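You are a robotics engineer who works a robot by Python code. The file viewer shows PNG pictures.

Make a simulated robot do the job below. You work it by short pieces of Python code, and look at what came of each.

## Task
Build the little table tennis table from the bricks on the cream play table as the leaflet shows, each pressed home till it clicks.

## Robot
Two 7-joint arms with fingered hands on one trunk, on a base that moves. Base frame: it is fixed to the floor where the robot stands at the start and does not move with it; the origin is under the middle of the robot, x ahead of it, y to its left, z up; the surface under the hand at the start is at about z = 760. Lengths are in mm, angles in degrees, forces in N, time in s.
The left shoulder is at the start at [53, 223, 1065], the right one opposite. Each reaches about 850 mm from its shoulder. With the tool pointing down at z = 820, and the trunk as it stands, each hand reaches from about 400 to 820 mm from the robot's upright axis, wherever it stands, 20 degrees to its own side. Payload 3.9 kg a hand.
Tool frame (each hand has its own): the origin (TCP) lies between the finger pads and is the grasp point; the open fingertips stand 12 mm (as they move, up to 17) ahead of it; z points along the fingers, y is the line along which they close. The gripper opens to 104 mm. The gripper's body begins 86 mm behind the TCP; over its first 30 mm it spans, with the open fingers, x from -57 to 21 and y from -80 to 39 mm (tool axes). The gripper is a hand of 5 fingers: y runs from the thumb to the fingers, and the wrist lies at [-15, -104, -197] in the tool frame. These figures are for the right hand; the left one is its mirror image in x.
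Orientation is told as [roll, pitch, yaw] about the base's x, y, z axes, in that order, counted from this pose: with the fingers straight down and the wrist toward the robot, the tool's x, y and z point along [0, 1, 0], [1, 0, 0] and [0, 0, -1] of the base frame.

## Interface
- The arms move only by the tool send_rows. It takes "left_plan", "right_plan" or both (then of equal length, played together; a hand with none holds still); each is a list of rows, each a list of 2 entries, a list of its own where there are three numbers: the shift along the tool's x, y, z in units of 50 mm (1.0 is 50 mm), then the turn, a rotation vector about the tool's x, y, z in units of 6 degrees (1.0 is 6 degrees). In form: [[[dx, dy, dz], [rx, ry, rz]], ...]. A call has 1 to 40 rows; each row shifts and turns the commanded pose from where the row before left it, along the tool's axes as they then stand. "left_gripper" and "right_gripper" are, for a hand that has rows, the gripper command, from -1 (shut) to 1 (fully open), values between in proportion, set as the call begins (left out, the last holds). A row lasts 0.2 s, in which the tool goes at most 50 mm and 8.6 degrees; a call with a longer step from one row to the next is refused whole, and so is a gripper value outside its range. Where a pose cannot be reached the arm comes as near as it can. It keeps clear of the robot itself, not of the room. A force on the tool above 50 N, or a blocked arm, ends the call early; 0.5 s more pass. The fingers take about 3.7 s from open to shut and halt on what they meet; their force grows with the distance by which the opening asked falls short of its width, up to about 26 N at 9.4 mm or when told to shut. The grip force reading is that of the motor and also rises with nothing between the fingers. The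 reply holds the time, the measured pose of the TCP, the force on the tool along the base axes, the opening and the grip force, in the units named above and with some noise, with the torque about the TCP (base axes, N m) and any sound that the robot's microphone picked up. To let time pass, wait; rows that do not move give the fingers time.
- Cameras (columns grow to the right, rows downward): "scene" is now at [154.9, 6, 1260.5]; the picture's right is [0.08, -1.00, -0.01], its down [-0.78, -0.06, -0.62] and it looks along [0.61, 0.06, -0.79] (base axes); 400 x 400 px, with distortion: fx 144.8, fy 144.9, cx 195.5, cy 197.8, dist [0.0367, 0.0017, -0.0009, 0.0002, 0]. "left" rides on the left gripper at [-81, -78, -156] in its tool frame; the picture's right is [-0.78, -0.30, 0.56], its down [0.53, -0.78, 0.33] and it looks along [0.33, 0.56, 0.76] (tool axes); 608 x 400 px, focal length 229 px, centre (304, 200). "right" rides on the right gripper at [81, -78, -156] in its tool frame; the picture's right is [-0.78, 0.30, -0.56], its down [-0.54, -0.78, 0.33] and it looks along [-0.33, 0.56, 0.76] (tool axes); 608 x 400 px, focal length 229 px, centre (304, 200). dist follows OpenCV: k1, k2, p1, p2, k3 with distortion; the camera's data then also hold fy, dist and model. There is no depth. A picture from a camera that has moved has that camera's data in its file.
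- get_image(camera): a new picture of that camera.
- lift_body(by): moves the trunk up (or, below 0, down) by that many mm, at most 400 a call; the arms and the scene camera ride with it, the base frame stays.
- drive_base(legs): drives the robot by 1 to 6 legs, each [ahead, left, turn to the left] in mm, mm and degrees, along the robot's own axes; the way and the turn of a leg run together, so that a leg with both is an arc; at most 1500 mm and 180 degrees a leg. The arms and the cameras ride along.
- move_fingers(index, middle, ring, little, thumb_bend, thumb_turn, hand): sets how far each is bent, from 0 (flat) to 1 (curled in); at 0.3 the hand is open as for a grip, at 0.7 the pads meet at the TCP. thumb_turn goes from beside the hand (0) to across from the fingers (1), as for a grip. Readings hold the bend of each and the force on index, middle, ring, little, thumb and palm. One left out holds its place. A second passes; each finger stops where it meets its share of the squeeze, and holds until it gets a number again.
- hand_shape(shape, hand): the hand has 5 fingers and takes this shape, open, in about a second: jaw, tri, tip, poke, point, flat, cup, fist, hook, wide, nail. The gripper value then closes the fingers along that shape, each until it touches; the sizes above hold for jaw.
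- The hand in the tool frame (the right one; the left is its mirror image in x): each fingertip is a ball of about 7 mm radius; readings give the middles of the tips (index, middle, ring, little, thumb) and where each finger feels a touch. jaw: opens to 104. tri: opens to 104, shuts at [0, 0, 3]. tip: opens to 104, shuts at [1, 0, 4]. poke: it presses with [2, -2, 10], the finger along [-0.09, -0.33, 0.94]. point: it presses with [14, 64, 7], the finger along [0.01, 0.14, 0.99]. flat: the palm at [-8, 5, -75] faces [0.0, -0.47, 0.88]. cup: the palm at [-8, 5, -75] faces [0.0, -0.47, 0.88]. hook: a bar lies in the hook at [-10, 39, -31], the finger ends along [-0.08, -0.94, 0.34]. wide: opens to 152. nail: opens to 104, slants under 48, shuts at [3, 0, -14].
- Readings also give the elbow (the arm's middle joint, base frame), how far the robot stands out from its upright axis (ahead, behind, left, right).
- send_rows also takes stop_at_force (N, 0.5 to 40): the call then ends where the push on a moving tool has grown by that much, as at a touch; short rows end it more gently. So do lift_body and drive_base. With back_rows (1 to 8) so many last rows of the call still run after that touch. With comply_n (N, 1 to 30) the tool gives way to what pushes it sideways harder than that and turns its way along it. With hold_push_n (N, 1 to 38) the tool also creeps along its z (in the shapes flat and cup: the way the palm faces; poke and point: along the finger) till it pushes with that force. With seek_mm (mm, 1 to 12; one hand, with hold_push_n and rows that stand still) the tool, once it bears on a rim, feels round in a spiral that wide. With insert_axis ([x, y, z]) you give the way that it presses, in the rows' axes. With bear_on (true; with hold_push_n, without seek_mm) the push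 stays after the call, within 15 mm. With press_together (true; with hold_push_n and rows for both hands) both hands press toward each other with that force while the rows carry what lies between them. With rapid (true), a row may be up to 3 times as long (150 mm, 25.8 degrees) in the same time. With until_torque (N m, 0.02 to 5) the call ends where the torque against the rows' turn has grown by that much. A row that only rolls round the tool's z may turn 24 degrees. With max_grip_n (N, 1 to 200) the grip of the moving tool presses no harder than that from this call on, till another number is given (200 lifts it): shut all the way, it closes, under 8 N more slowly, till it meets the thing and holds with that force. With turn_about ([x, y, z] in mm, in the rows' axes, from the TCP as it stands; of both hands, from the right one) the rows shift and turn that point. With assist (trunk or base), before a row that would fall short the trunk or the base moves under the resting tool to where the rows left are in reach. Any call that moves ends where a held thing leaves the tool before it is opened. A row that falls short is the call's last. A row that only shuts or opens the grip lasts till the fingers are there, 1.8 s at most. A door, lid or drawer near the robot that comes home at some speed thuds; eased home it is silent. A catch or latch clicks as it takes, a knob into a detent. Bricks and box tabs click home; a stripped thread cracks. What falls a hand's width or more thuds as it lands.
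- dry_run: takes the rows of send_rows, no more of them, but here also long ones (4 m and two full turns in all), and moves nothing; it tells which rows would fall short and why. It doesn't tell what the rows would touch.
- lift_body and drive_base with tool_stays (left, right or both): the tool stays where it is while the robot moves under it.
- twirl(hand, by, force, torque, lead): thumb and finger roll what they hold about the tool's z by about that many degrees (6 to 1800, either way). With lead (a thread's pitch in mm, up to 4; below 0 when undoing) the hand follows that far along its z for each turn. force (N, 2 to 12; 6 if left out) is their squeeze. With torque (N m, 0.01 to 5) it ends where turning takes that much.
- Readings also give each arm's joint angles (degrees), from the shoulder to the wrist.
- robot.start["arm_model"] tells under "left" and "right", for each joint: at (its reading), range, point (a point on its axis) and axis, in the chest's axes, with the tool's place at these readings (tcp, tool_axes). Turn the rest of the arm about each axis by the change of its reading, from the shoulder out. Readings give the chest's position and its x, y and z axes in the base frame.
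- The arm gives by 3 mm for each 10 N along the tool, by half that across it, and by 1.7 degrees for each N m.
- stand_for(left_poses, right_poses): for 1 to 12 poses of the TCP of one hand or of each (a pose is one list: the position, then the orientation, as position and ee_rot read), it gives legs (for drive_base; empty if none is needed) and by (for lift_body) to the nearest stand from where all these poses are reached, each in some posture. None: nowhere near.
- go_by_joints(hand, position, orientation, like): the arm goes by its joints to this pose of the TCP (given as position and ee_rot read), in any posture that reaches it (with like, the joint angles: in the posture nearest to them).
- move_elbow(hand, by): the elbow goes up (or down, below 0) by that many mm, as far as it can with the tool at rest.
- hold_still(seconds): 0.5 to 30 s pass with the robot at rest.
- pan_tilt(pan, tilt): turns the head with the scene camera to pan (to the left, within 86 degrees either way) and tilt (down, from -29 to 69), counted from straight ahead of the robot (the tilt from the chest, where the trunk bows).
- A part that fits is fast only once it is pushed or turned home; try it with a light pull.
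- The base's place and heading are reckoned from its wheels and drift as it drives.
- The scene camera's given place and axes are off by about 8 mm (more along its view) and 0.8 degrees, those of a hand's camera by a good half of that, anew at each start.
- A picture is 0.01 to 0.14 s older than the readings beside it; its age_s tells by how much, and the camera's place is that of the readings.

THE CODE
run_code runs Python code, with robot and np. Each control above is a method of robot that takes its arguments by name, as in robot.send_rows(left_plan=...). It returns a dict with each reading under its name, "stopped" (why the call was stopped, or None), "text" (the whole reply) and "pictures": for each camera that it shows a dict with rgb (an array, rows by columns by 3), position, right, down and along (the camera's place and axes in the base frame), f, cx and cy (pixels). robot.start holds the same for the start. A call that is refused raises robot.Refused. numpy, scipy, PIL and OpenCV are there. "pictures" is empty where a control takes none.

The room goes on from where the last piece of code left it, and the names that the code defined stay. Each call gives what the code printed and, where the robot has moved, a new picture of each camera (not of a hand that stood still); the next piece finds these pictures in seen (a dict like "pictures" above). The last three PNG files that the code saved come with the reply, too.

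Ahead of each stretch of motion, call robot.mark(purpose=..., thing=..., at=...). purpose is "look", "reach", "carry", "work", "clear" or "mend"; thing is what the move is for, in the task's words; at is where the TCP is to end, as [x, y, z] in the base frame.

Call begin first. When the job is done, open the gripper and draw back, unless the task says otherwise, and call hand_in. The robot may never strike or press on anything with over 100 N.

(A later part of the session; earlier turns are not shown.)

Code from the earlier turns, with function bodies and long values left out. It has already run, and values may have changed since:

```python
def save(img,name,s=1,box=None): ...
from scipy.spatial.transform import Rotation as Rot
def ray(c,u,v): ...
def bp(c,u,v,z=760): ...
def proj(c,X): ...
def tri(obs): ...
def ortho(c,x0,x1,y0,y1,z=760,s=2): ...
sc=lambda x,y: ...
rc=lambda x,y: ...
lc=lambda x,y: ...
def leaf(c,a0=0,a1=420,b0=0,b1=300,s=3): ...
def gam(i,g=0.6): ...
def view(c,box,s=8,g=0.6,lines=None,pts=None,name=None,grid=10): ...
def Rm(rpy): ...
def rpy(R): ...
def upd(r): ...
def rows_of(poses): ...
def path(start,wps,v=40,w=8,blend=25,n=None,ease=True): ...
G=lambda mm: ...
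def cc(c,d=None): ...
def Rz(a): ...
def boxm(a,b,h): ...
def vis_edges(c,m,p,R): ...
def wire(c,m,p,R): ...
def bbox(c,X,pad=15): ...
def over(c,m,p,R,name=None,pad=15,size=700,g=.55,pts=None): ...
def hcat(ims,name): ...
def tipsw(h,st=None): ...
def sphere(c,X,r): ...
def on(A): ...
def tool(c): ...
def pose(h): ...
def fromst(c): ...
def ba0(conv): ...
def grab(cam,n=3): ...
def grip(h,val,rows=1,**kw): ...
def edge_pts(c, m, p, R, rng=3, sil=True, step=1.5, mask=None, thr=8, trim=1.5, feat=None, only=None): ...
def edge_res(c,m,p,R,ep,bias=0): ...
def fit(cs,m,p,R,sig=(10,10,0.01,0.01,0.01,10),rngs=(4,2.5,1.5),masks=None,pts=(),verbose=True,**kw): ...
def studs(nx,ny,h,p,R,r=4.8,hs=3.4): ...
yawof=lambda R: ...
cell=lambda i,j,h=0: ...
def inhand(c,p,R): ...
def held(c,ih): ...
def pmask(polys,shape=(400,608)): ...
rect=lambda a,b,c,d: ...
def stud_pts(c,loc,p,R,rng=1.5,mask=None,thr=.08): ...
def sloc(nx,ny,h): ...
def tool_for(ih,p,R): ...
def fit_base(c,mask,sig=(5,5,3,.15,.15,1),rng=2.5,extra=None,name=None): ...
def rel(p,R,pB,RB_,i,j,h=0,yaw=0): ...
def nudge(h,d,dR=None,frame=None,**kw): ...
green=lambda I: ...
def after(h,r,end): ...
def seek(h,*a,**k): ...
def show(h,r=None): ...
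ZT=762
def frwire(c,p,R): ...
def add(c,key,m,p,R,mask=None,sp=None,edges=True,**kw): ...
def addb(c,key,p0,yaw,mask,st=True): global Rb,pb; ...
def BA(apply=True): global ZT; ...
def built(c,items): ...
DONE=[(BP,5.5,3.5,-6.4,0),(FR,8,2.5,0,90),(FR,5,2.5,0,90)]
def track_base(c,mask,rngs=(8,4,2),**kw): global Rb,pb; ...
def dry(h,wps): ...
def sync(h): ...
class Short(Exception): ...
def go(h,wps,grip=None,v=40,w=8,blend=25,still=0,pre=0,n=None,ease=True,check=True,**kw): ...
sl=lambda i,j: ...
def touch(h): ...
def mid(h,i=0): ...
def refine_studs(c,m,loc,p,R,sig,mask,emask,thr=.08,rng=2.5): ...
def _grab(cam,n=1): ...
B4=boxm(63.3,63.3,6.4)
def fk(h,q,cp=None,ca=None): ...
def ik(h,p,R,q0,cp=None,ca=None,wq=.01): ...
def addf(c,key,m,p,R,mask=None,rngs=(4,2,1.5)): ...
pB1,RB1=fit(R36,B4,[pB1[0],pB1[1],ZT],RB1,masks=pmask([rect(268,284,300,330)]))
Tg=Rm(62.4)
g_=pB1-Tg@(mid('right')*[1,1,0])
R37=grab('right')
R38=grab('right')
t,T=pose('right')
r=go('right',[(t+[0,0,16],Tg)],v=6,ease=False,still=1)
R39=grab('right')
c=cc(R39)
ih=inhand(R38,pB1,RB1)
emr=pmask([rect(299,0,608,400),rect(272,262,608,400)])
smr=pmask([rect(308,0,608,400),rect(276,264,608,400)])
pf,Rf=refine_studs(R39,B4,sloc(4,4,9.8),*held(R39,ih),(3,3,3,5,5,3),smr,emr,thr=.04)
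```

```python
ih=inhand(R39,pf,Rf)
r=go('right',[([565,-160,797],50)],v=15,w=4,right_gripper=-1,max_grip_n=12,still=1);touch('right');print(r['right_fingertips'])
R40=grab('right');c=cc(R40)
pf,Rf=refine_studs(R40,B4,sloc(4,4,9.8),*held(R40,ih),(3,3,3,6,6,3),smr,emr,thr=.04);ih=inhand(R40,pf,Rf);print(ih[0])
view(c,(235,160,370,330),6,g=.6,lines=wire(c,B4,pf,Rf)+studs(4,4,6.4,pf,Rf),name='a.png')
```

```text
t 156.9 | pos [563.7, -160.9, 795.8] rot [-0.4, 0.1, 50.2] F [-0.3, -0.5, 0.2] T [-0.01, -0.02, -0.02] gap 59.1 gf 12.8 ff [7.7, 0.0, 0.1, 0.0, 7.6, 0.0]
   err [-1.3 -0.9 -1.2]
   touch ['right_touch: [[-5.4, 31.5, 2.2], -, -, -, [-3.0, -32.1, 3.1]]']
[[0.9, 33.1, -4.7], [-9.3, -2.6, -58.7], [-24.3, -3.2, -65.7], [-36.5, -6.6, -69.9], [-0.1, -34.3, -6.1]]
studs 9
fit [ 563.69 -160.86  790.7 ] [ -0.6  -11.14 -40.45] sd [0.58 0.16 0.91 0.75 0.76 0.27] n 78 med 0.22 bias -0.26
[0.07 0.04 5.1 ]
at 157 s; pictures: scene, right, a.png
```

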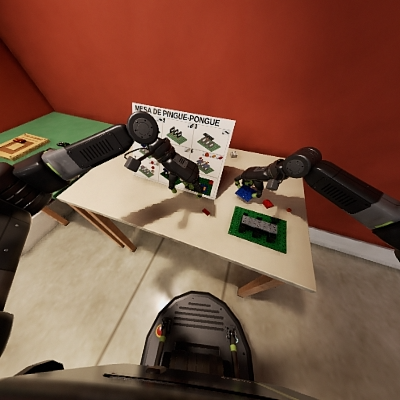

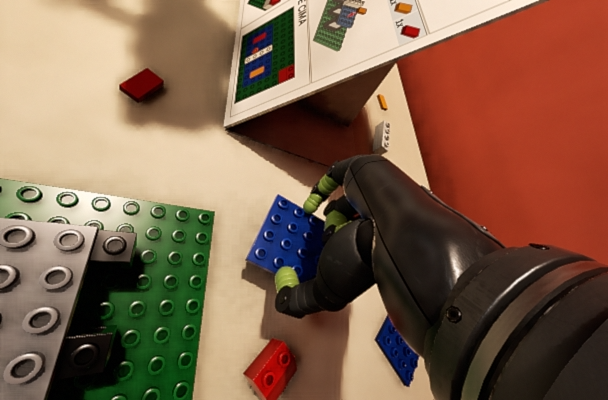

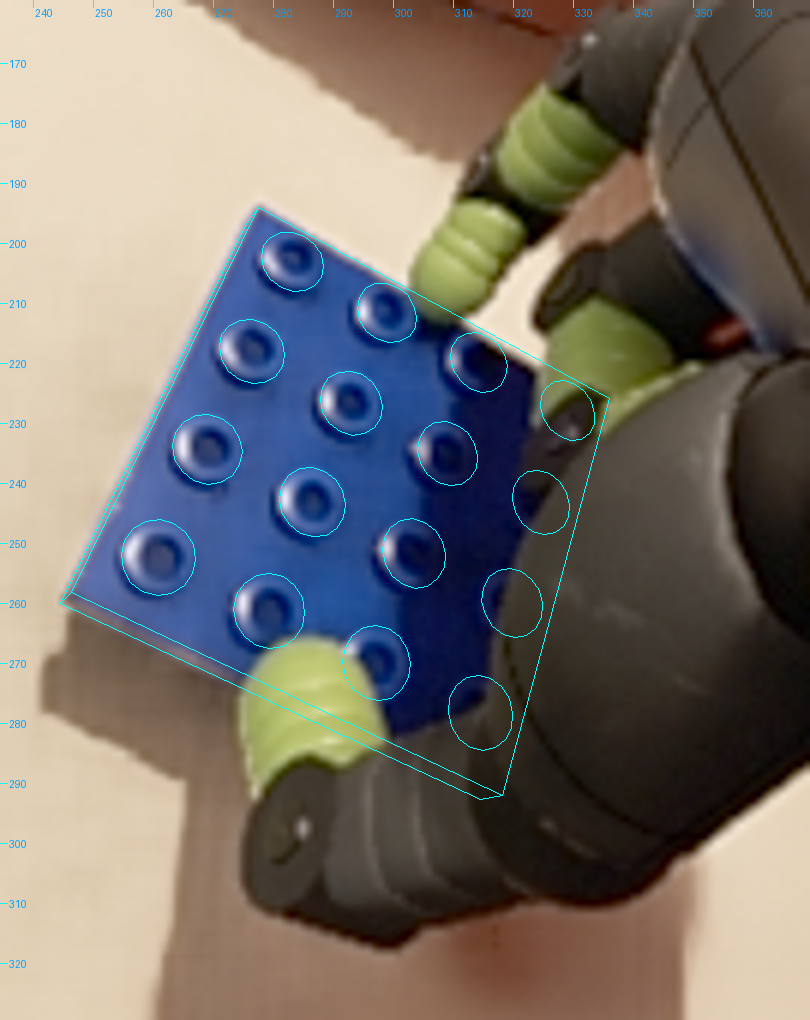

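```python
pb,Rb=np.array([424.07,-192.82,ZT]),Rz(-106.57)
Rt=Rb.copy();t1,T1=tool_for(ih,cell(7.5,2.5,44.8+15),Rt);print(t1,rpy(T1))
t0,T0=tool_for(ih,np.array([490,-190,845]),Rz(-70))
r=go('right',[(t0,T0),(t1+[8,0,10],T1),(t1,T1)],v=28,w=6,still=1);touch('right');print(r['right_fingertips'])
R41=grab('right');c=cc(R41);L41=grab('left')
hr=pmask([[(608,140),(345,140),(296,196),(240,196),(236,264),(268,290),(268,322),(340,325),(470,400),(608,400)]])
track_base(R41,hr)
pf,Rf=refine_studs(R41,B4,sloc(4,4,9.8),*held(R41,ih),(2,2,1.5,4,4,3),smr,emr,thr=.04);print(inhand(R41,pf,Rf)[0])
rel(pf,Rf,pb,Rb,7.5,2.5,44.8)
a=view(c,(130,130,350,330),4,g=.6,lines=wire(c,B4,pf,Rf)+studs(4,4,6.4,pf,Rf)+built(c,[DONE[0],DONE[-1]]))
hcat([a,over(L41,B4,pf,Rf,size=600)],'a.png')
```

```text
[ 399.24 -219.88  833.17] [ 10.73  -0.63 -15.91]
t 160.1 | pos [400.2, -219.7, 830.5] rot [10.6, -0.6, -16.0] F [0.0, -0.3, 0.4] T [0.0, 0.01, -0.02] gap 59.1 gf 12.3 ff [7.8, 0.0, 0.0, 0.0, 7.5, 0.1]
   err [ 1.36  0.31 -2.01]
   touch ['right_touch: [[-3.8, 31.2, 1.7], -, -, -, [-3.2, -32.1, 3.0]]']
[[0.9, 33.1, -4.7], [-9.3, -2.6, -58.7], [-24.3, -3.2, -65.7], [-36.5, -6.6, -69.9], [-0.1, -34.3, -6.1]]
fit [ 424.05 -191.41  761.97] [  -0.     -0.   -106.44] sd [0.11 0.07 0.29 0.01 0.01 0.04] n 263 med 0.11 bias -0.59
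studs 9
fit [ 400.15 -218.09  826.38] [   0.01    1.32 -106.49] sd [0.35 0.33 0.8  0.9  0.68 0.23] n 79 med 0.27 bias 0.28
[ 0.75 -0.53  4.33]
rel (u,v,h) [ 0.35  0.63 13.2 ] ang [ 0.01  1.32 -0.05]
at 160 s; pictures: scene, right, a.png
```

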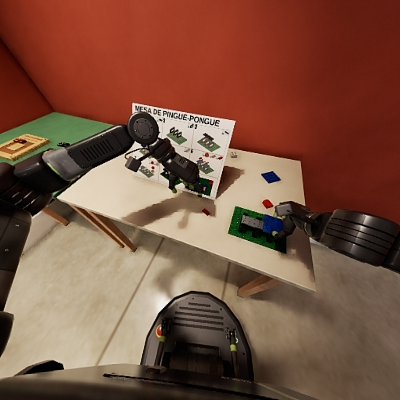

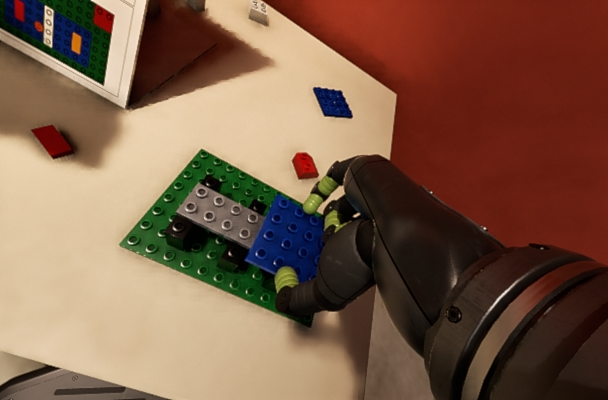

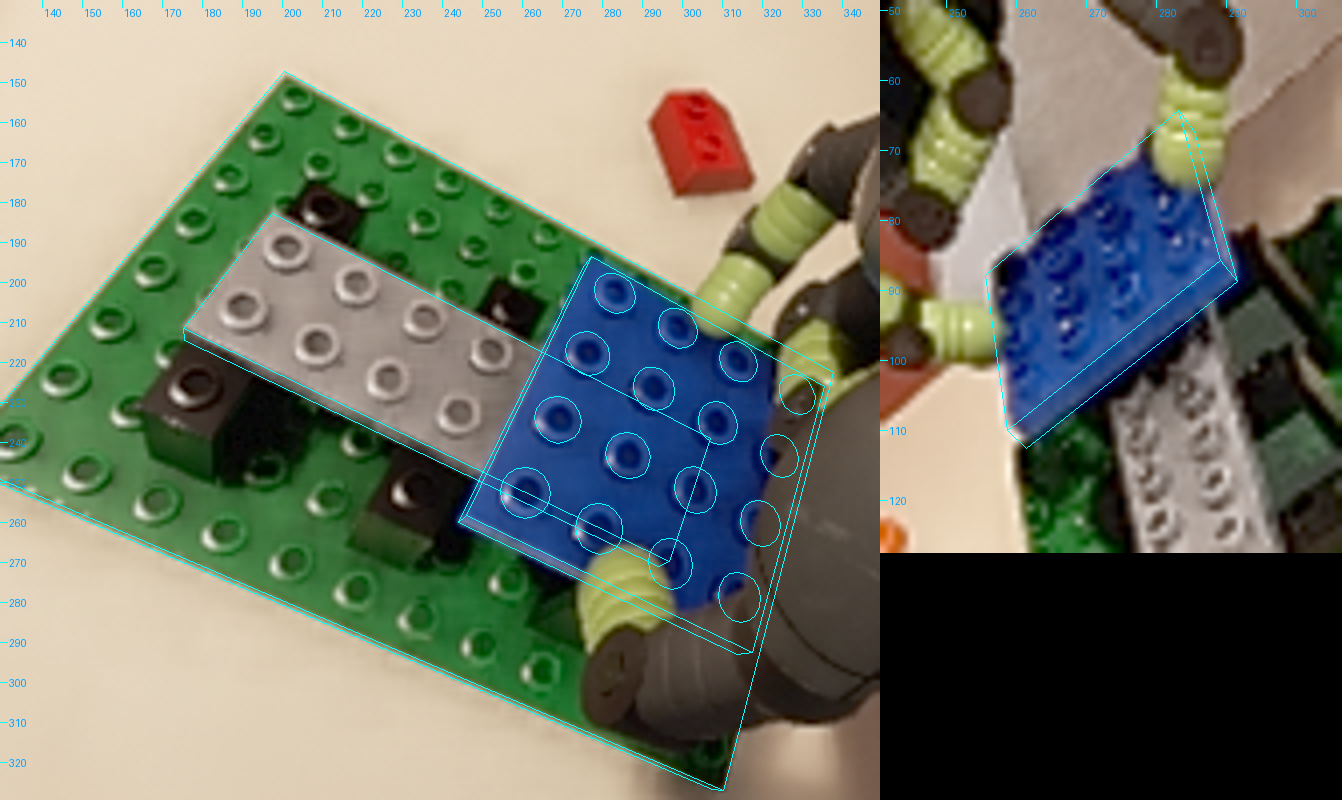

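```python
ih=(.5*(ih[0]+inhand(R41,pf,Rf)[0]),ih[1])
r=go('right',[tool_for(ih,cell(7.5,2.5,44.8+8),Rb),tool_for(ih,cell(7.5,2.5,44.8-3),Rb)],v=4,w=4,blend=1,stop_at_force=2.5);touch('right')
def chk_blue(i):
    global pf,Rf
    c0=grab('right');c=cc(c0);l=grab('left');track_base(c0,hr)
    pf,Rf=refine_studs(c0,B4,sloc(4,4,9.8),cell(i,2.5,44.8+2),Rb,(3,3,2,3,3,3),smr,emr,thr=.04)
    rel(pf,Rf,pb,Rb,i,2.5,44.8);q=cell(i,2.5,44.8)
    a=view(c,(200,170,340,300),6,g=.6,lines=wire(c,B4,q,Rb)+studs(4,4,6.4,q,Rb)+built(c,[DONE[0]]))
    hcat([a,over(l,B4,q,Rb,size=600)],'a.png')
chk_blue(7.5)
```

```text
t 161.6 | pos [398.6, -217.5, 822.2] rot [10.6, -0.6, -15.9] F [-0.6, -1.0, -0.5] T [0.01, 0.01, -0.01] gap 59.1 gf 12.3 ff [7.9, 0.1, 0.1, 0.0, 7.6, 0.0]
   >> stopped in row 5 (right hand): the force on the tool changed by as much as was asked; the commanded pose now lies on the row's line, as far along as the tool got
   err [-0.97  1.46 -0.72]
   touch ['right_touch: [[-3.6, 32.2, 2.6], -, -, -, [-3.1, -32.0, 2.5]]']
fit [ 423.17 -190.25  761.98] [  -0.     -0.   -106.38] sd [0.11 0.07 0.29 0.01 0.01 0.05] n 266 med 0.11 bias -0.53
studs 9
fit [ 398.89 -216.42  817.38] [   0.1    -0.97 -106.88] sd [0.39 0.34 0.89 0.93 0.69 0.28] n 72 med 0.41 bias 0.17
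rel (u,v,h) [-0.05  0.09  4.2 ] ang [ 0.1  -0.97 -0.5 ]
at 162 s; pictures: scene, right, a.png
```

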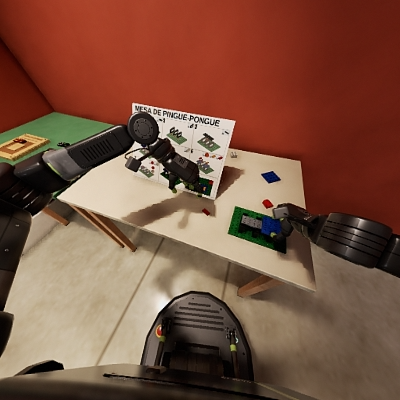

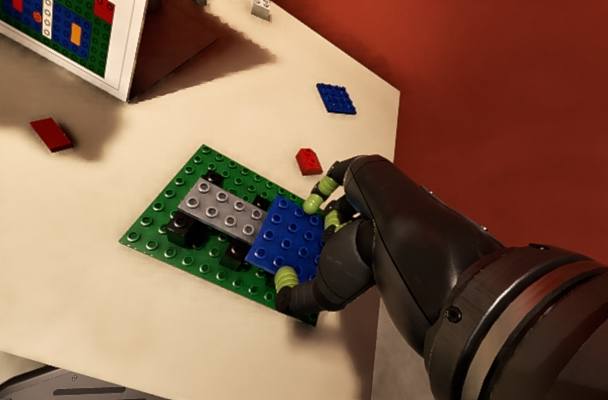

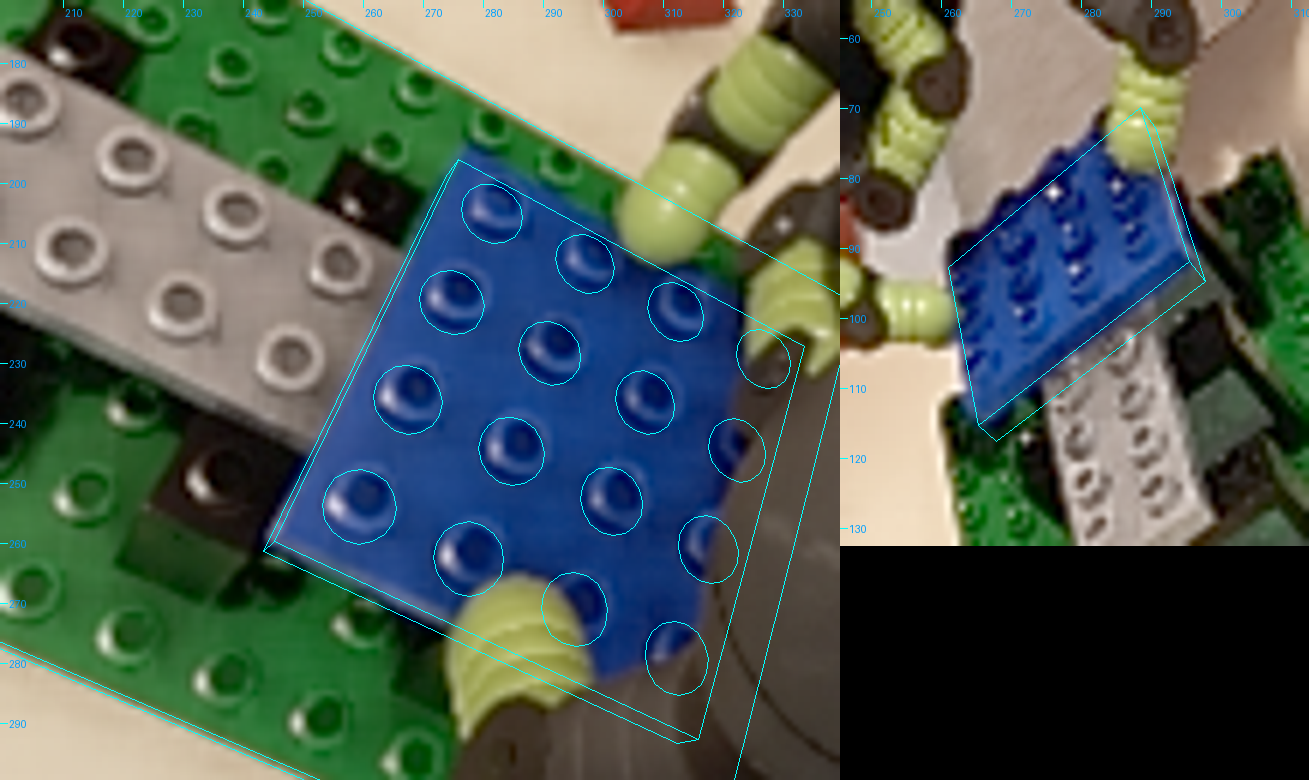

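```python
robot.mark(purpose='work',thing='first blue plate',at=[399,-218,817])
r=seek('right',14,0,rows=5);touch('right')
chk_blue(7.5)
```

```text
t 162.8 | pos [399.3, -219.5, 818.8] rot [10.7, -1.2, -15.7] F [-1.3, 0.0, 12.8] T [0.07, 0.03, -0.02] gap 58.5 gf 12.3 ff [13.2, 0.0, 0.0, 0.1, 13.5, 0.1]
   tips [[0.9, 33.1, -4.7], [-9.3, -2.6, -58.7], [1.0, -34.4, -6.7]]
   touch ['right_touch: [[-2.9, 31.2, 0.9], -, -, -, [-2.0, -32.0, 2.0]]']
fit [ 423.52 -191.5   761.93] [  -0.     -0.   -106.35] sd [0.11 0.06 0.28 0.01 0.01 0.04] n 273 med 0.10 bias -0.65
studs 9
fit [ 399.33 -217.84  815.55] [   1.22    3.26 -106.34] sd [0.39 0.36 0.86 0.93 0.68 0.26] n 78 med 0.42 bias -0.00
rel (u,v,h) [0.08 0.2  2.43] ang [1.22 3.26 0.01]
at 163 s; pictures: scene, a.png
```

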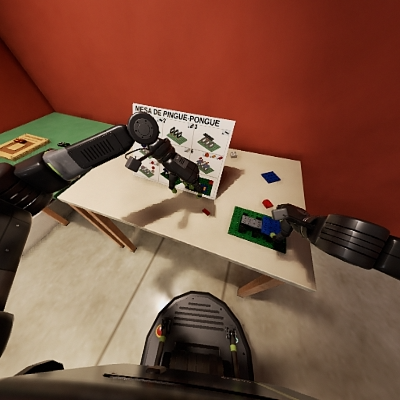

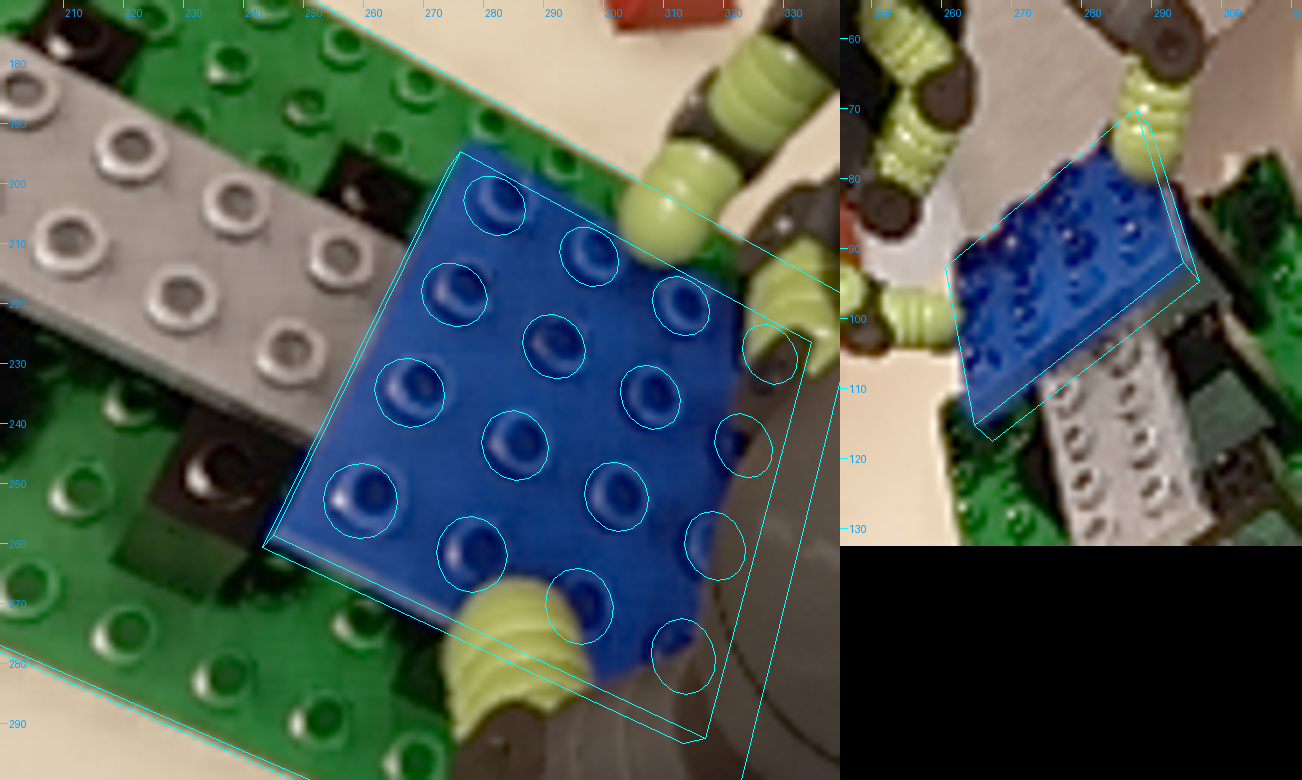

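```python
r=seek('right',26,0,rows=5);touch('right')
chk_blue(7.5)
```

```text
t 164.1 | pos [397.8, -219.0, 818.2] rot [10.8, -1.4, -15.6] F [-2.3, -1.4, 25.2] T [0.01, 0.18, 0.01] gap 57.5 gf 12.1 ff [15.2, 0.0, 0.0, 0.0, 21.1, 0.1]
   >> heard: click
   tips [[0.0, 33.3, -6.0], [-9.3, -2.6, -58.7], [1.3, -34.4, -8.8]]
   touch ['right_touch: [[-2.0, 30.9, 0.7], -, -, -, [-0.6, -31.8, 0.2]]']
fit [ 422.32 -191.49  762.09] [  -0.     -0.   -106.35] sd [0.12 0.07 0.29 0.01 0.01 0.04] n 272 med 0.14 bias -0.29
studs 9
fit [ 397.4  -217.61  816.16] [  -0.49   -2.12 -106.98] sd [0.41 0.34 0.88 0.87 0.69 0.28] n 69 med 0.28 bias 0.01
rel (u,v,h) [ 0.08 -0.56  2.87] ang [-0.49 -2.12 -0.63]
at 164 s; pictures: scene, a.png
```

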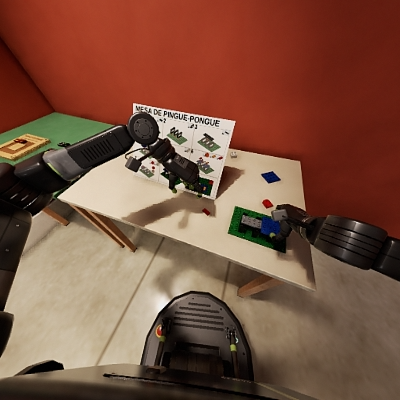

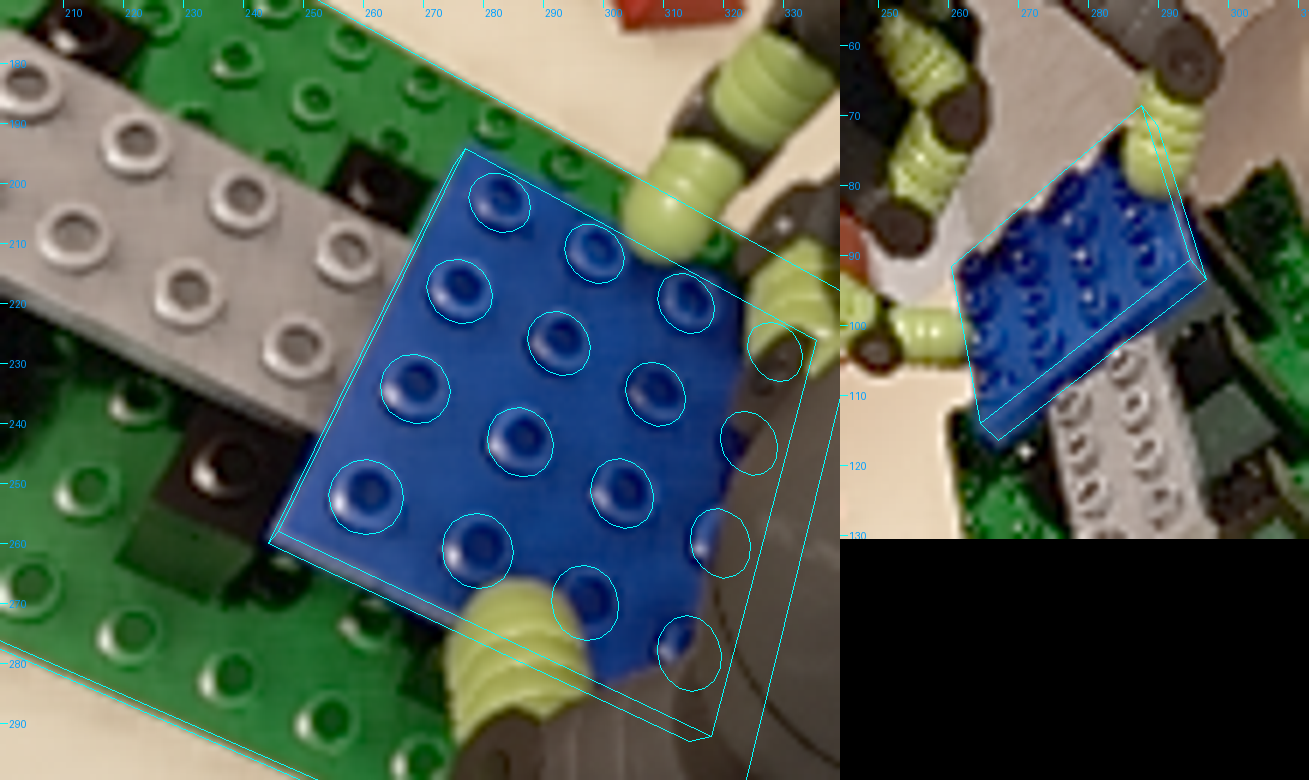

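```python
DONE.append((B4,7.5,2.5,44.8,0))
robot.mark(purpose='clear',thing='first blue plate',at=[399,-222,850])
t,T=pose('right')
r=go('right',[(t+[.5,0,4],T)],grip=G(70),n=3,still=2,ease=False,max_grip_n=200);touch('right')
pB2,RB2=np.array([695.83,-301.73,ZT]),Rz(22.2)
if r['right_finger_gap']>66:
    robot.mark(purpose='reach',thing='second blue plate',at=(pB2+[0,0,7]).tolist())
    r=go('right',[(t+[3,-3,36],T),(pB2+[-40,12,65],18),(pB2+[0,0,28],22.2)],v=42,blend=20,grip=G(67),still=1)
    R42=grab('right');L42=grab('left')
    pB2,RB2=fit(R42,B4,pB2,RB2,masks=pmask([rect(301,0,608,212),rect(312,0,608,400),rect(266,273,608,400)]))
    track_base(L42,pmask([rect(0,148,290,300),rect(200,40,300,120)]))
    c=cc(L42);w=built(c,DONE);b=bbox(c,w,5)
    hcat([over(R42,B4,pB2,RB2),view(c,b,6,g=.45,lines=w[-9:]+w[:9])],'a.png')
```

```text
t 165.8 | pos [400.2, -219.4, 822.0] rot [10.6, -0.8, -15.6] F [-1.1, -0.5, 0.7] T [-0.04, 0.03, 0.0] gap 70.3 gf 0.1 ff [0.0, 0.0, 0.0, 0.0, 0.0, 0.0]
   err [ 1.9 -0.4 -0.2]
   touch []
t 168.4 | pos [696.6, -301.5, 789.3] rot [-0.1, 0.5, 21.9] F [0.8, -0.5, -0.6] T [-0.04, 0.04, -0.02] gap 66.5 gf 0.1 ff [0.0, 0.0, 0.1, 0.0, 0.1, 0.1]
   err [0.96 0.92 1.62]
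fit [ 697.15 -300.    761.97] [-0.    0.   22.24] sd [0.08 0.09 0.01 0.01 0.01 0.2 ] n 109 med 0.11 bias -0.46
fit [ 424.12 -190.13  761.92] [  -0.     -0.   -106.43] sd [0.13 0.42 0.3  0.01 0.01 0.13] n 107 med 0.06 bias -0.51
at 168 s; pictures: scene, right, a.png
```

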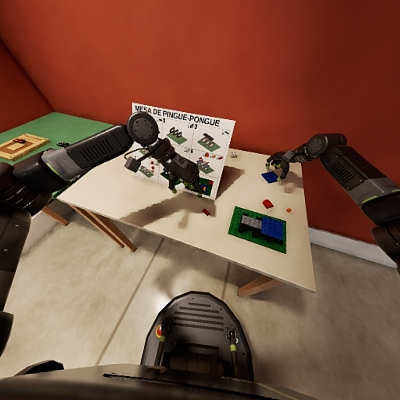

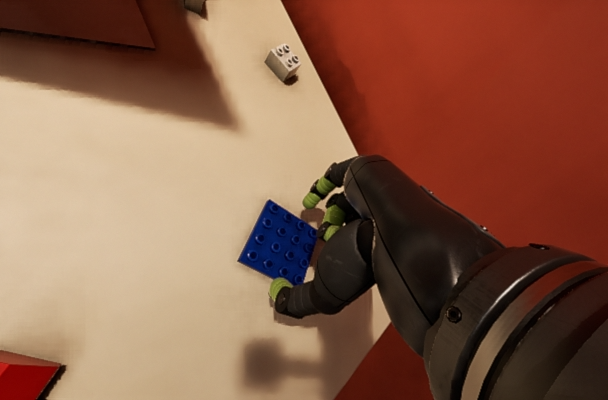

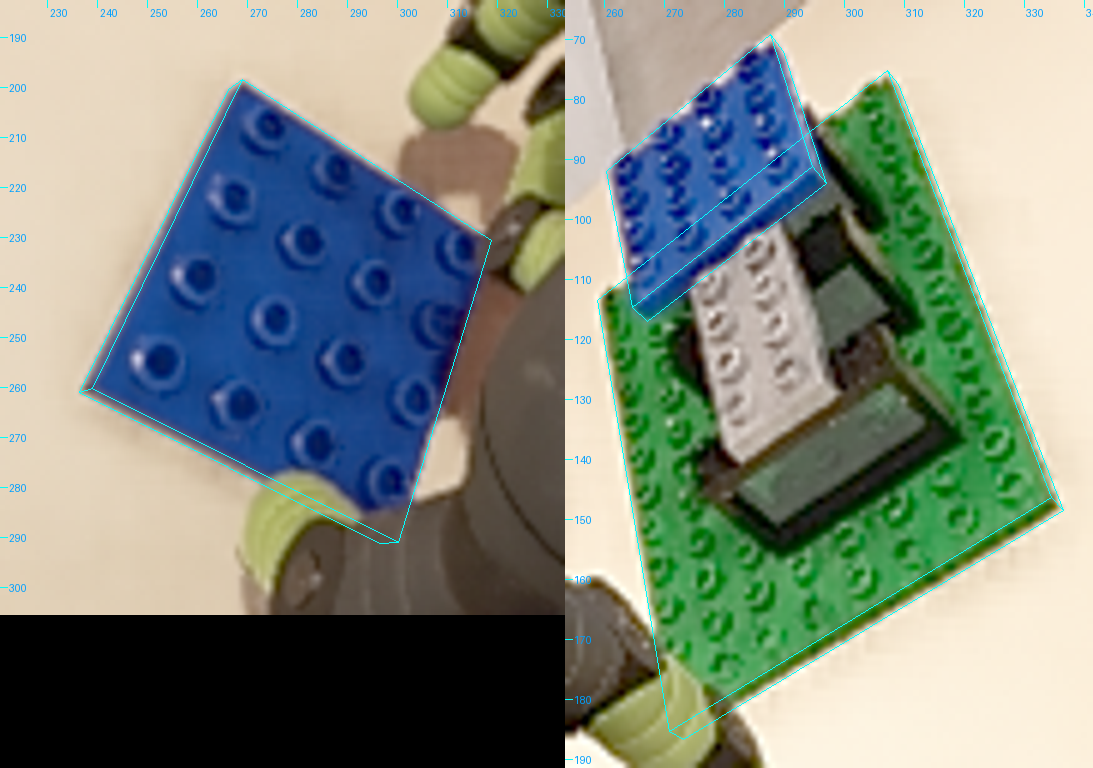

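```python
Tg=Rm(22.24);g_=pB2.copy()
r=go('right',[(g_+[0,0,16],Tg),(g_+[0,0,0],Tg)],v=4.5,blend=1,stop_at_force=3);touch('right')
assert r['right_position'][2]<772
r=seek('right',6,0,rows=6,right_gripper=-1,max_grip_n=10);touch('right')
R43=grab('right')
robot.mark(purpose='carry',thing='second blue plate',at=cell(2.5,2.5,44.8+6).tolist())
t,T=pose('right')
r=go('right',[(t+[-2,1,24],Tg)],v=8,ease=False,still=1);touch('right')
R44=grab('right');c=cc(R44)
pf,Rf=refine_studs(R44,B4,sloc(4,4,9.8),*held(R44,ih),(3,3,3,6,6,3),smr,emr,thr=.04);ih=inhand(R44,pf,Rf);print(ih[0])
view(c,(235,160,370,330),6,g=.6,lines=wire(c,B4,pf,Rf)+studs(4,4,6.4,pf,Rf),name='a.png')
```

```text
t 170.4 | pos [697.6, -301.0, 769.8] rot [-0.2, 0.6, 21.9] F [0.8, -0.5, -0.3] T [0.01, 0.03, 0.0] gap 66.5 gf 0.0 ff [0.0, 0.0, 0.0, 0.0, 0.1, 0.0]
   >> stopped in row 7 (right hand): the force on the tool changed by as much as was asked; the commanded pose now lies on the row's line, as far along as the tool got
   err [ 0.35 -1.12  0.94]
   touch []
t 174.4 | pos [697.5, -299.8, 763.2] rot [-0.1, 0.3, 21.8] F [2.5, 0.6, 4.7] T [0.07, 0.02, -0.01] gap 0.1 gf 3.1 ff [7.6, 0.0, 0.0, 0.0, 0.0, 0.0]
   tips [[3.7, 3.1, -14.5], [-8.2, -4.3, -52.7], [1.6, -8.2, -15.0]]
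   touch ['right_touch: [[5.5, 3.6, -9.8], -, -, -, -]']
t 175.8 | pos [695.3, -300.0, 785.6] rot [0.0, 0.5, 22.5] F [0.7, -0.4, 0.4] T [-0.01, 0.01, -0.02] gap 0.1 gf 3.4 ff [0.1, 0.1, 0.0, 0.0, 0.1, 0.0]
   err [-0.21 -0.77 -0.56]
   touch []
studs 3
fit [ 692.55 -300.72  780.24] [ -5.63 -22.25 -68.2 ] sd [0.77 0.61 1.3  2.3  1.94 0.93] n 21 med 0.46 bias -0.24
[ 0.39 -2.77  5.38]
at 176 s; pictures: scene, right, a.png
```

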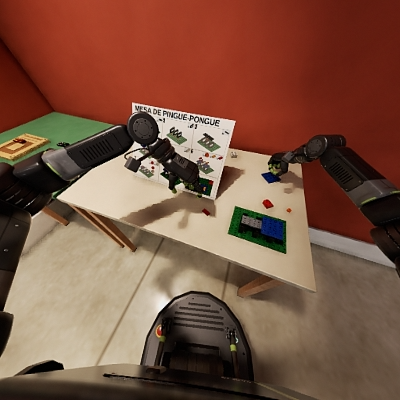

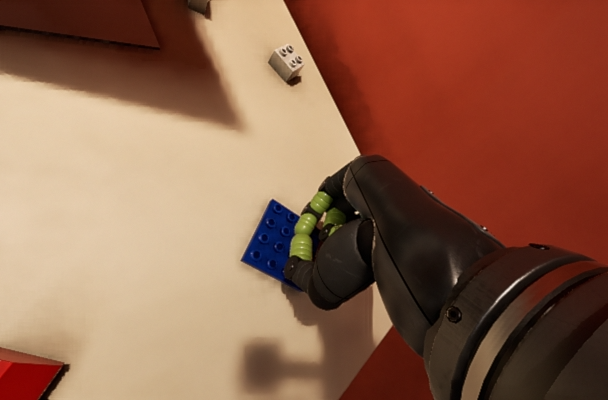

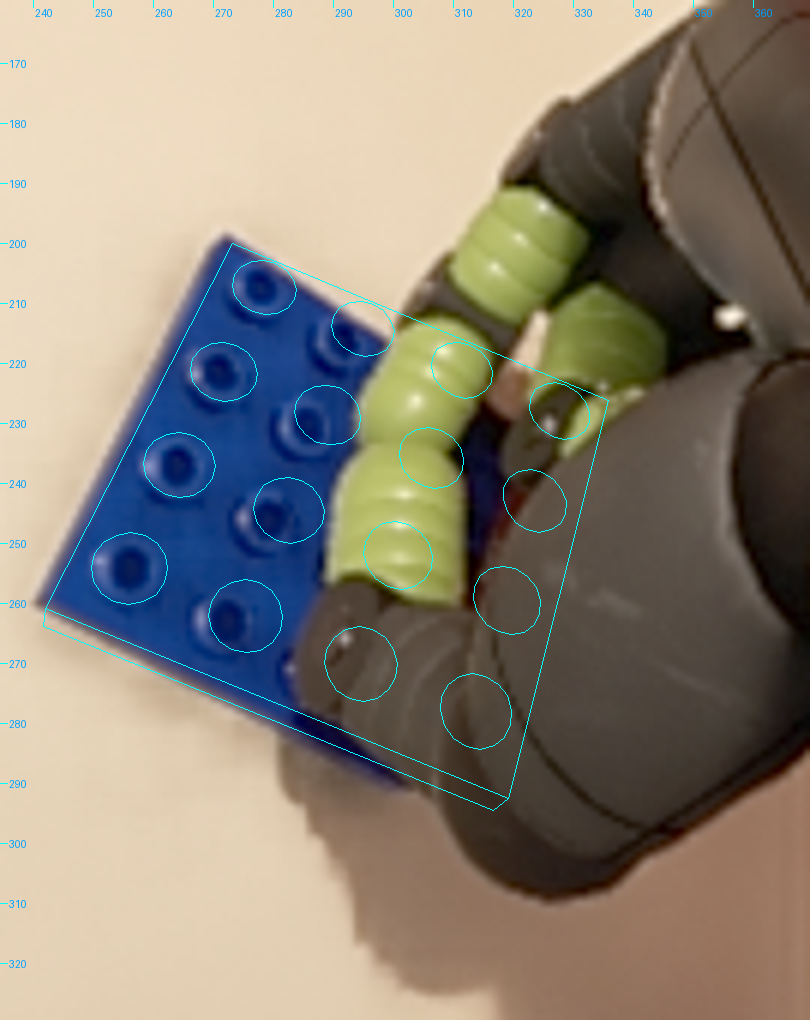

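```python
ih=(np.array([.3,-.2,6.]),inhand(R40,*fit(R40,B4,[563.69,-160.86,790.7],Rot.from_euler('xyz',[-.6,-11.14,-40.45],degrees=True).as_matrix(),sig=(.01,)*6,rngs=(1.5,),verbose=False))[1])
pB2,RB2=fit(R44,B4,pB2,RB2,masks=pmask([rect(296,0,608,400),rect(280,250,608,400)]))
Tg=Rm(yawof(RB2));g_=pB2.copy()
robot.mark(purpose='mend',thing='second blue plate',at=(pB2+[0,0,7]).tolist())
r=go('right',[(g_+[0,0,22],Tg)],grip=G(66),max_grip_n=200,still=4)
assert r['right_finger_gap']>64
r=go('right',[(g_+[0,0,0],Tg)],v=4.5,stop_at_force=3);touch('right')
assert r['right_position'][2]<772
r=seek('right',6,0,rows=3);touch('right')
r=seek('right',6,0,rows=4,right_gripper=G(59));touch('right')
```

```text
fit [ 696.47 -299.72  761.97] [-0.    0.   22.27] sd [0.1  0.09 0.01 0.01 0.01 0.2 ] n 91 med 0.07 bias -0.69
t 177.1 | pos [695.5, -301.4, 784.8] rot [0.0, 0.5, 22.5] F [-0.1, -0.9, 0.2] T [0.0, -0.01, 0.04] gap 65.6 gf 0.0 ff [0.0, 0.1, 0.0, 0.0, 0.0, 0.0]
   err [-0.26 -1.78  0.44]
t 178.8 | pos [697.0, -300.3, 767.7] rot [0.1, 0.3, 22.6] F [-0.7, -0.3, 2.0] T [0.04, -0.06, 0.0] gap 65.6 gf 0.1 ff [1.3, 0.0, 0.0, 0.1, 0.2, 0.0]
   >> stopped in row 6 (right hand): the force on the tool changed by as much as was asked; the commanded pose now lies on the row's line, as far along as the tool got
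   err [ 0.75 -0.25 -0.34]
   touch ['right_touch: [[3.8, 40.8, 8.0], -, -, -, -]']
t 180.0 | pos [695.5, -299.7, 767.1] rot [0.1, -0.1, 22.7] F [-2.4, -0.8, 5.6] T [0.0, -0.07, 0.03] gap 65.9 gf 0.0 ff [3.8, 0.1, 0.1, 0.0, 2.6, 0.0]
   tips [[-0.3, 40.3, -0.1], [-8.6, -2.7, -48.6], [0.3, -41.3, -1.0]]
   touch ['right_touch: [[3.0, 41.6, 8.2], -, -, -, [-4.3, -43.1, 7.8]]']
t 181.7 | pos [696.0, -300.0, 767.5] rot [0.0, -0.1, 22.5] F [1.4, -0.9, 4.8] T [0.03, -0.07, 0.01] gap 61.9 gf 9.2 ff [10.1, 0.0, 0.0, 0.0, 5.7, 0.1]
   tips [[0.8, 32.7, -2.8], [-7.8, -1.6, -57.6], [-0.1, -33.4, -5.1]]
   touch ['right_touch: [[-2.3, 31.5, 3.3], -, -, -, [-2.7, -31.0, 4.1]]']
at 182 s; pictures: scene, right
```

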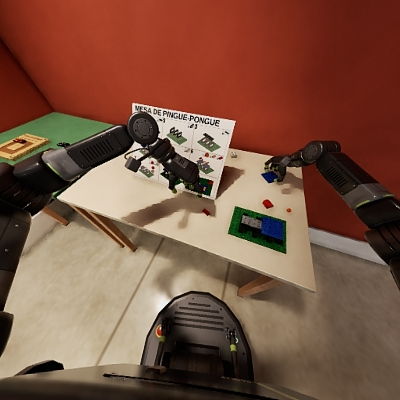

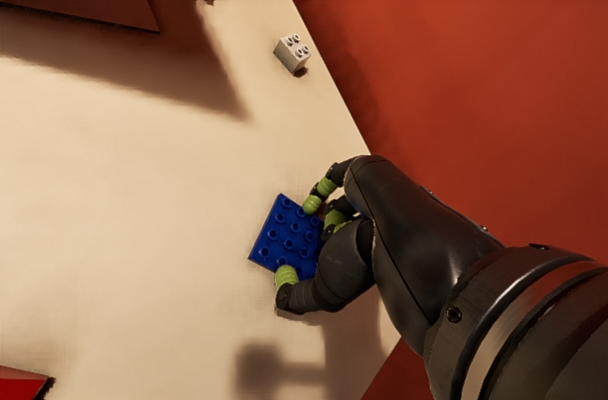

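```python
robot.mark(purpose='carry',thing='second blue plate',at=cell(2.5,2.5,44.8+6).tolist())
t,T=pose('right')
r=go('right',[(t+[0,0,16],Tg),(t+[-25,12,32],Tg)],v=8,blend=8,ease=False,still=1,grip=-1,max_grip_n=12);touch('right')
assert r['right_finger_gap']>55
R44=grab('right');c=cc(R44)
pf,Rf=refine_studs(R44,B4,sloc(4,4,9.8),*held(R44,ih),(3,3,.7,6,6,3),smr,emr,thr=.04);ih=inhand(R44,pf,Rf);print(ih[0])
view(c,(235,160,370,330),6,g=.6,lines=wire(c,B4,pf,Rf)+studs(4,4,6.4,pf,Rf),name='a.png')
```

```text
t 183.6 | pos [670.6, -288.9, 799.5] rot [0.3, 0.4, 22.5] F [0.3, -0.1, -0.5] T [-0.01, 0.01, 0.01] gap 61.0 gf 12.2 ff [8.5, 0.0, 0.1, 0.1, 6.6, 0.0]
   err [-0.4 -0.9  0. ]
   touch ['right_touch: [[-4.4, 31.7, 4.1], -, -, -, [-4.5, -31.2, 3.9]]']
studs 7
fit [ 671.67 -289.65  793.78] [ -0.78  -8.55 -68.04] sd [0.43 0.2  0.58 1.01 0.77 0.42] n 56 med 0.30 bias -0.49
[-1.14  0.74  5.71]
at 184 s; pictures: scene, right, a.png
```

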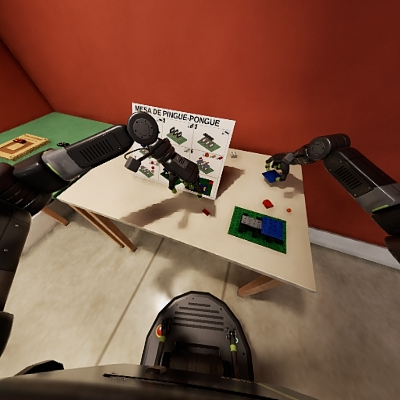

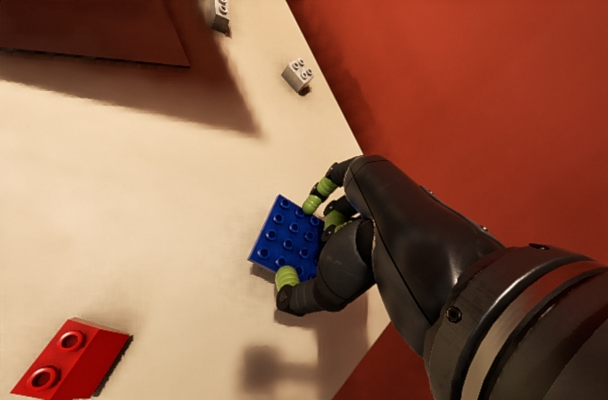

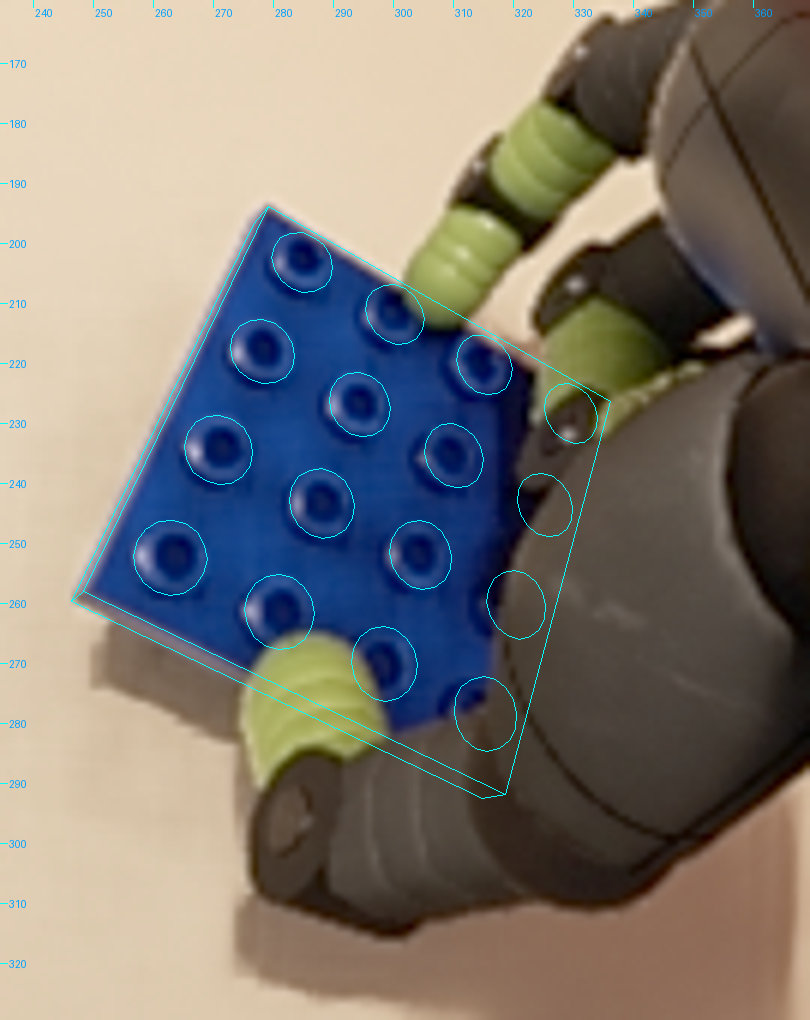

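```python
t1,T1=tool_for(ih,cell(2.5,2.5,44.8+13),Rb)
t0,T0=tool_for(ih,np.array([510,-175,845]),Rz(-95))
r=go('right',[(t0,T0),(t1+[8,0,12],T1),(t1,T1)],v=32,w=6,still=2);touch('right')
R45=grab('right');c=cc(R45);L45=grab('left')
track_base(R45,hr)
lm=pmask([rect(0,160,290,300)])
pf,Rf=fit([R45,L45],B4,*held(R45,ih),sig=(2,2,1.5,3,3,3),masks=[emr,lm])
rel(pf,Rf,pb,Rb,2.5,2.5,44.8)
pf,Rf=refine_studs(R45,B4,sloc(4,4,9.8),*held(R45,ih),(2,2,.5,4,4,3),smr,emr,thr=.04);print(inhand(R45,pf,Rf)[0])
rel(pf,Rf,pb,Rb,2.5,2.5,44.8)
a=view(c,(170,130,350,330),4,g=.6,lines=wire(c,B4,pf,Rf)+studs(4,4,6.4,pf,Rf)+built(c,[DONE[0]]))
hcat([a,over(L45,B4,pf,Rf,size=600)],'a.png')
```

```text
t 186.2 | pos [421.7, -138.9, 831.2] rot [9.0, -0.1, -15.8] F [-0.6, -0.6, 0.0] T [0.01, 0.03, 0.02] gap 61.3 gf 11.7 ff [9.9, 0.0, 0.1, 0.0, 7.0, 0.0]
   err [-0.28  0.92 -1.8 ]
   touch ['right_touch: [[-3.9, 31.6, 4.2], -, -, -, [-2.1, -31.4, 3.8]]']
fit [ 424.5  -190.82  761.92] [  -0.     -0.   -106.31] sd [0.1  0.15 0.29 0.01 0.01 0.05] n 158 med 0.09 bias -0.67
fit [ 422.73 -139.35  824.49] [   3.62    0.49 -107.01] sd [0.15 0.14 0.24 0.62 0.57 0.22] n 153 med 0.13 bias 0.23
rel (u,v,h) [-0.9  -0.15 11.37] ang [ 3.62  0.49 -0.7 ]
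studs 2
fit [ 422.26 -137.33  825.54] [  -1.67    0.38 -107.55] sd [0.23 0.27 0.47 1.18 0.82 0.24] n 76 med 0.06 bias 0.35
[0.76 0.1  5.85]
rel (u,v,h) [-2.71 -1.17 12.42] ang [-1.67  0.38 -1.24]
at 186 s; pictures: scene, right, a.png
```

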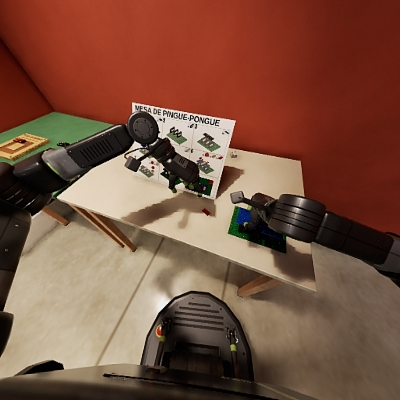

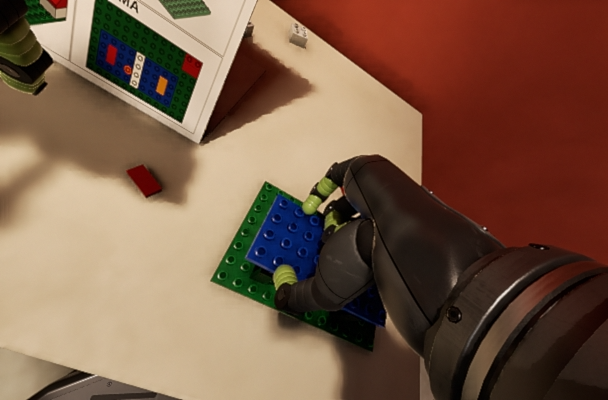

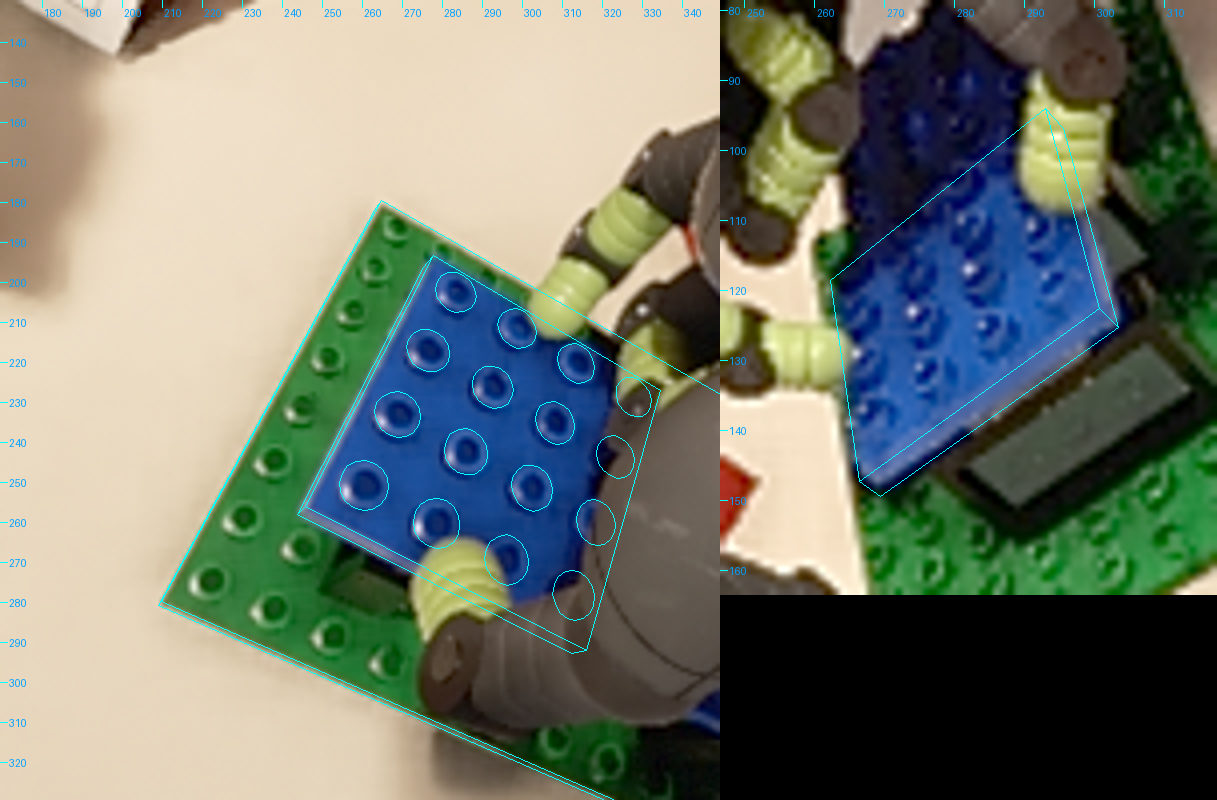

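```python
ih=inhand(R45,cell(2.5,2.5,44.8)+Rb@[-2.2,-.7,11.8],Rb@Rz(-1.0))
r=go('right',[tool_for(ih,cell(2.5,2.5,44.8+8),Rb),tool_for(ih,cell(2.5,2.5,44.8-3),Rb)],v=4,w=4,blend=1,stop_at_force=3);touch('right')
chk_blue(2.5)
```

```text
t 187.8 | pos [422.9, -141.7, 822.7] rot [8.8, 0.3, -14.5] F [0.5, 0.4, -0.2] T [-0.02, 0.03, -0.04] gap 61.0 gf 12.2 ff [14.0, 0.0, 0.1, 0.0, 7.3, 0.1]
   >> stopped in row 5 (right hand): the force on the tool changed by as much as was asked; the commanded pose now lies on the row's line, as far along as the tool got
   err [ 1.31 -0.63 -1.1 ]
   touch ['right_touch: [[-1.8, 32.6, 3.7], -, -, -, [-3.5, -31.5, 2.9]]']
fit [ 425.65 -191.24  761.98] [  -0.     -0.   -105.87] sd [0.1  0.14 0.29 0.01 0.01 0.04] n 171 med 0.08 bias -0.52
studs 9
fit [ 423.17 -140.38  817.66] [  -1.51   -1.15 -106.12] sd [0.37 0.35 0.88 0.87 0.7  0.24] n 72 med 0.16 bias 0.37
rel (u,v,h) [-0.24 -0.29  4.48] ang [-1.51 -1.15 -0.25]
at 188 s; pictures: scene, right, a.png
```

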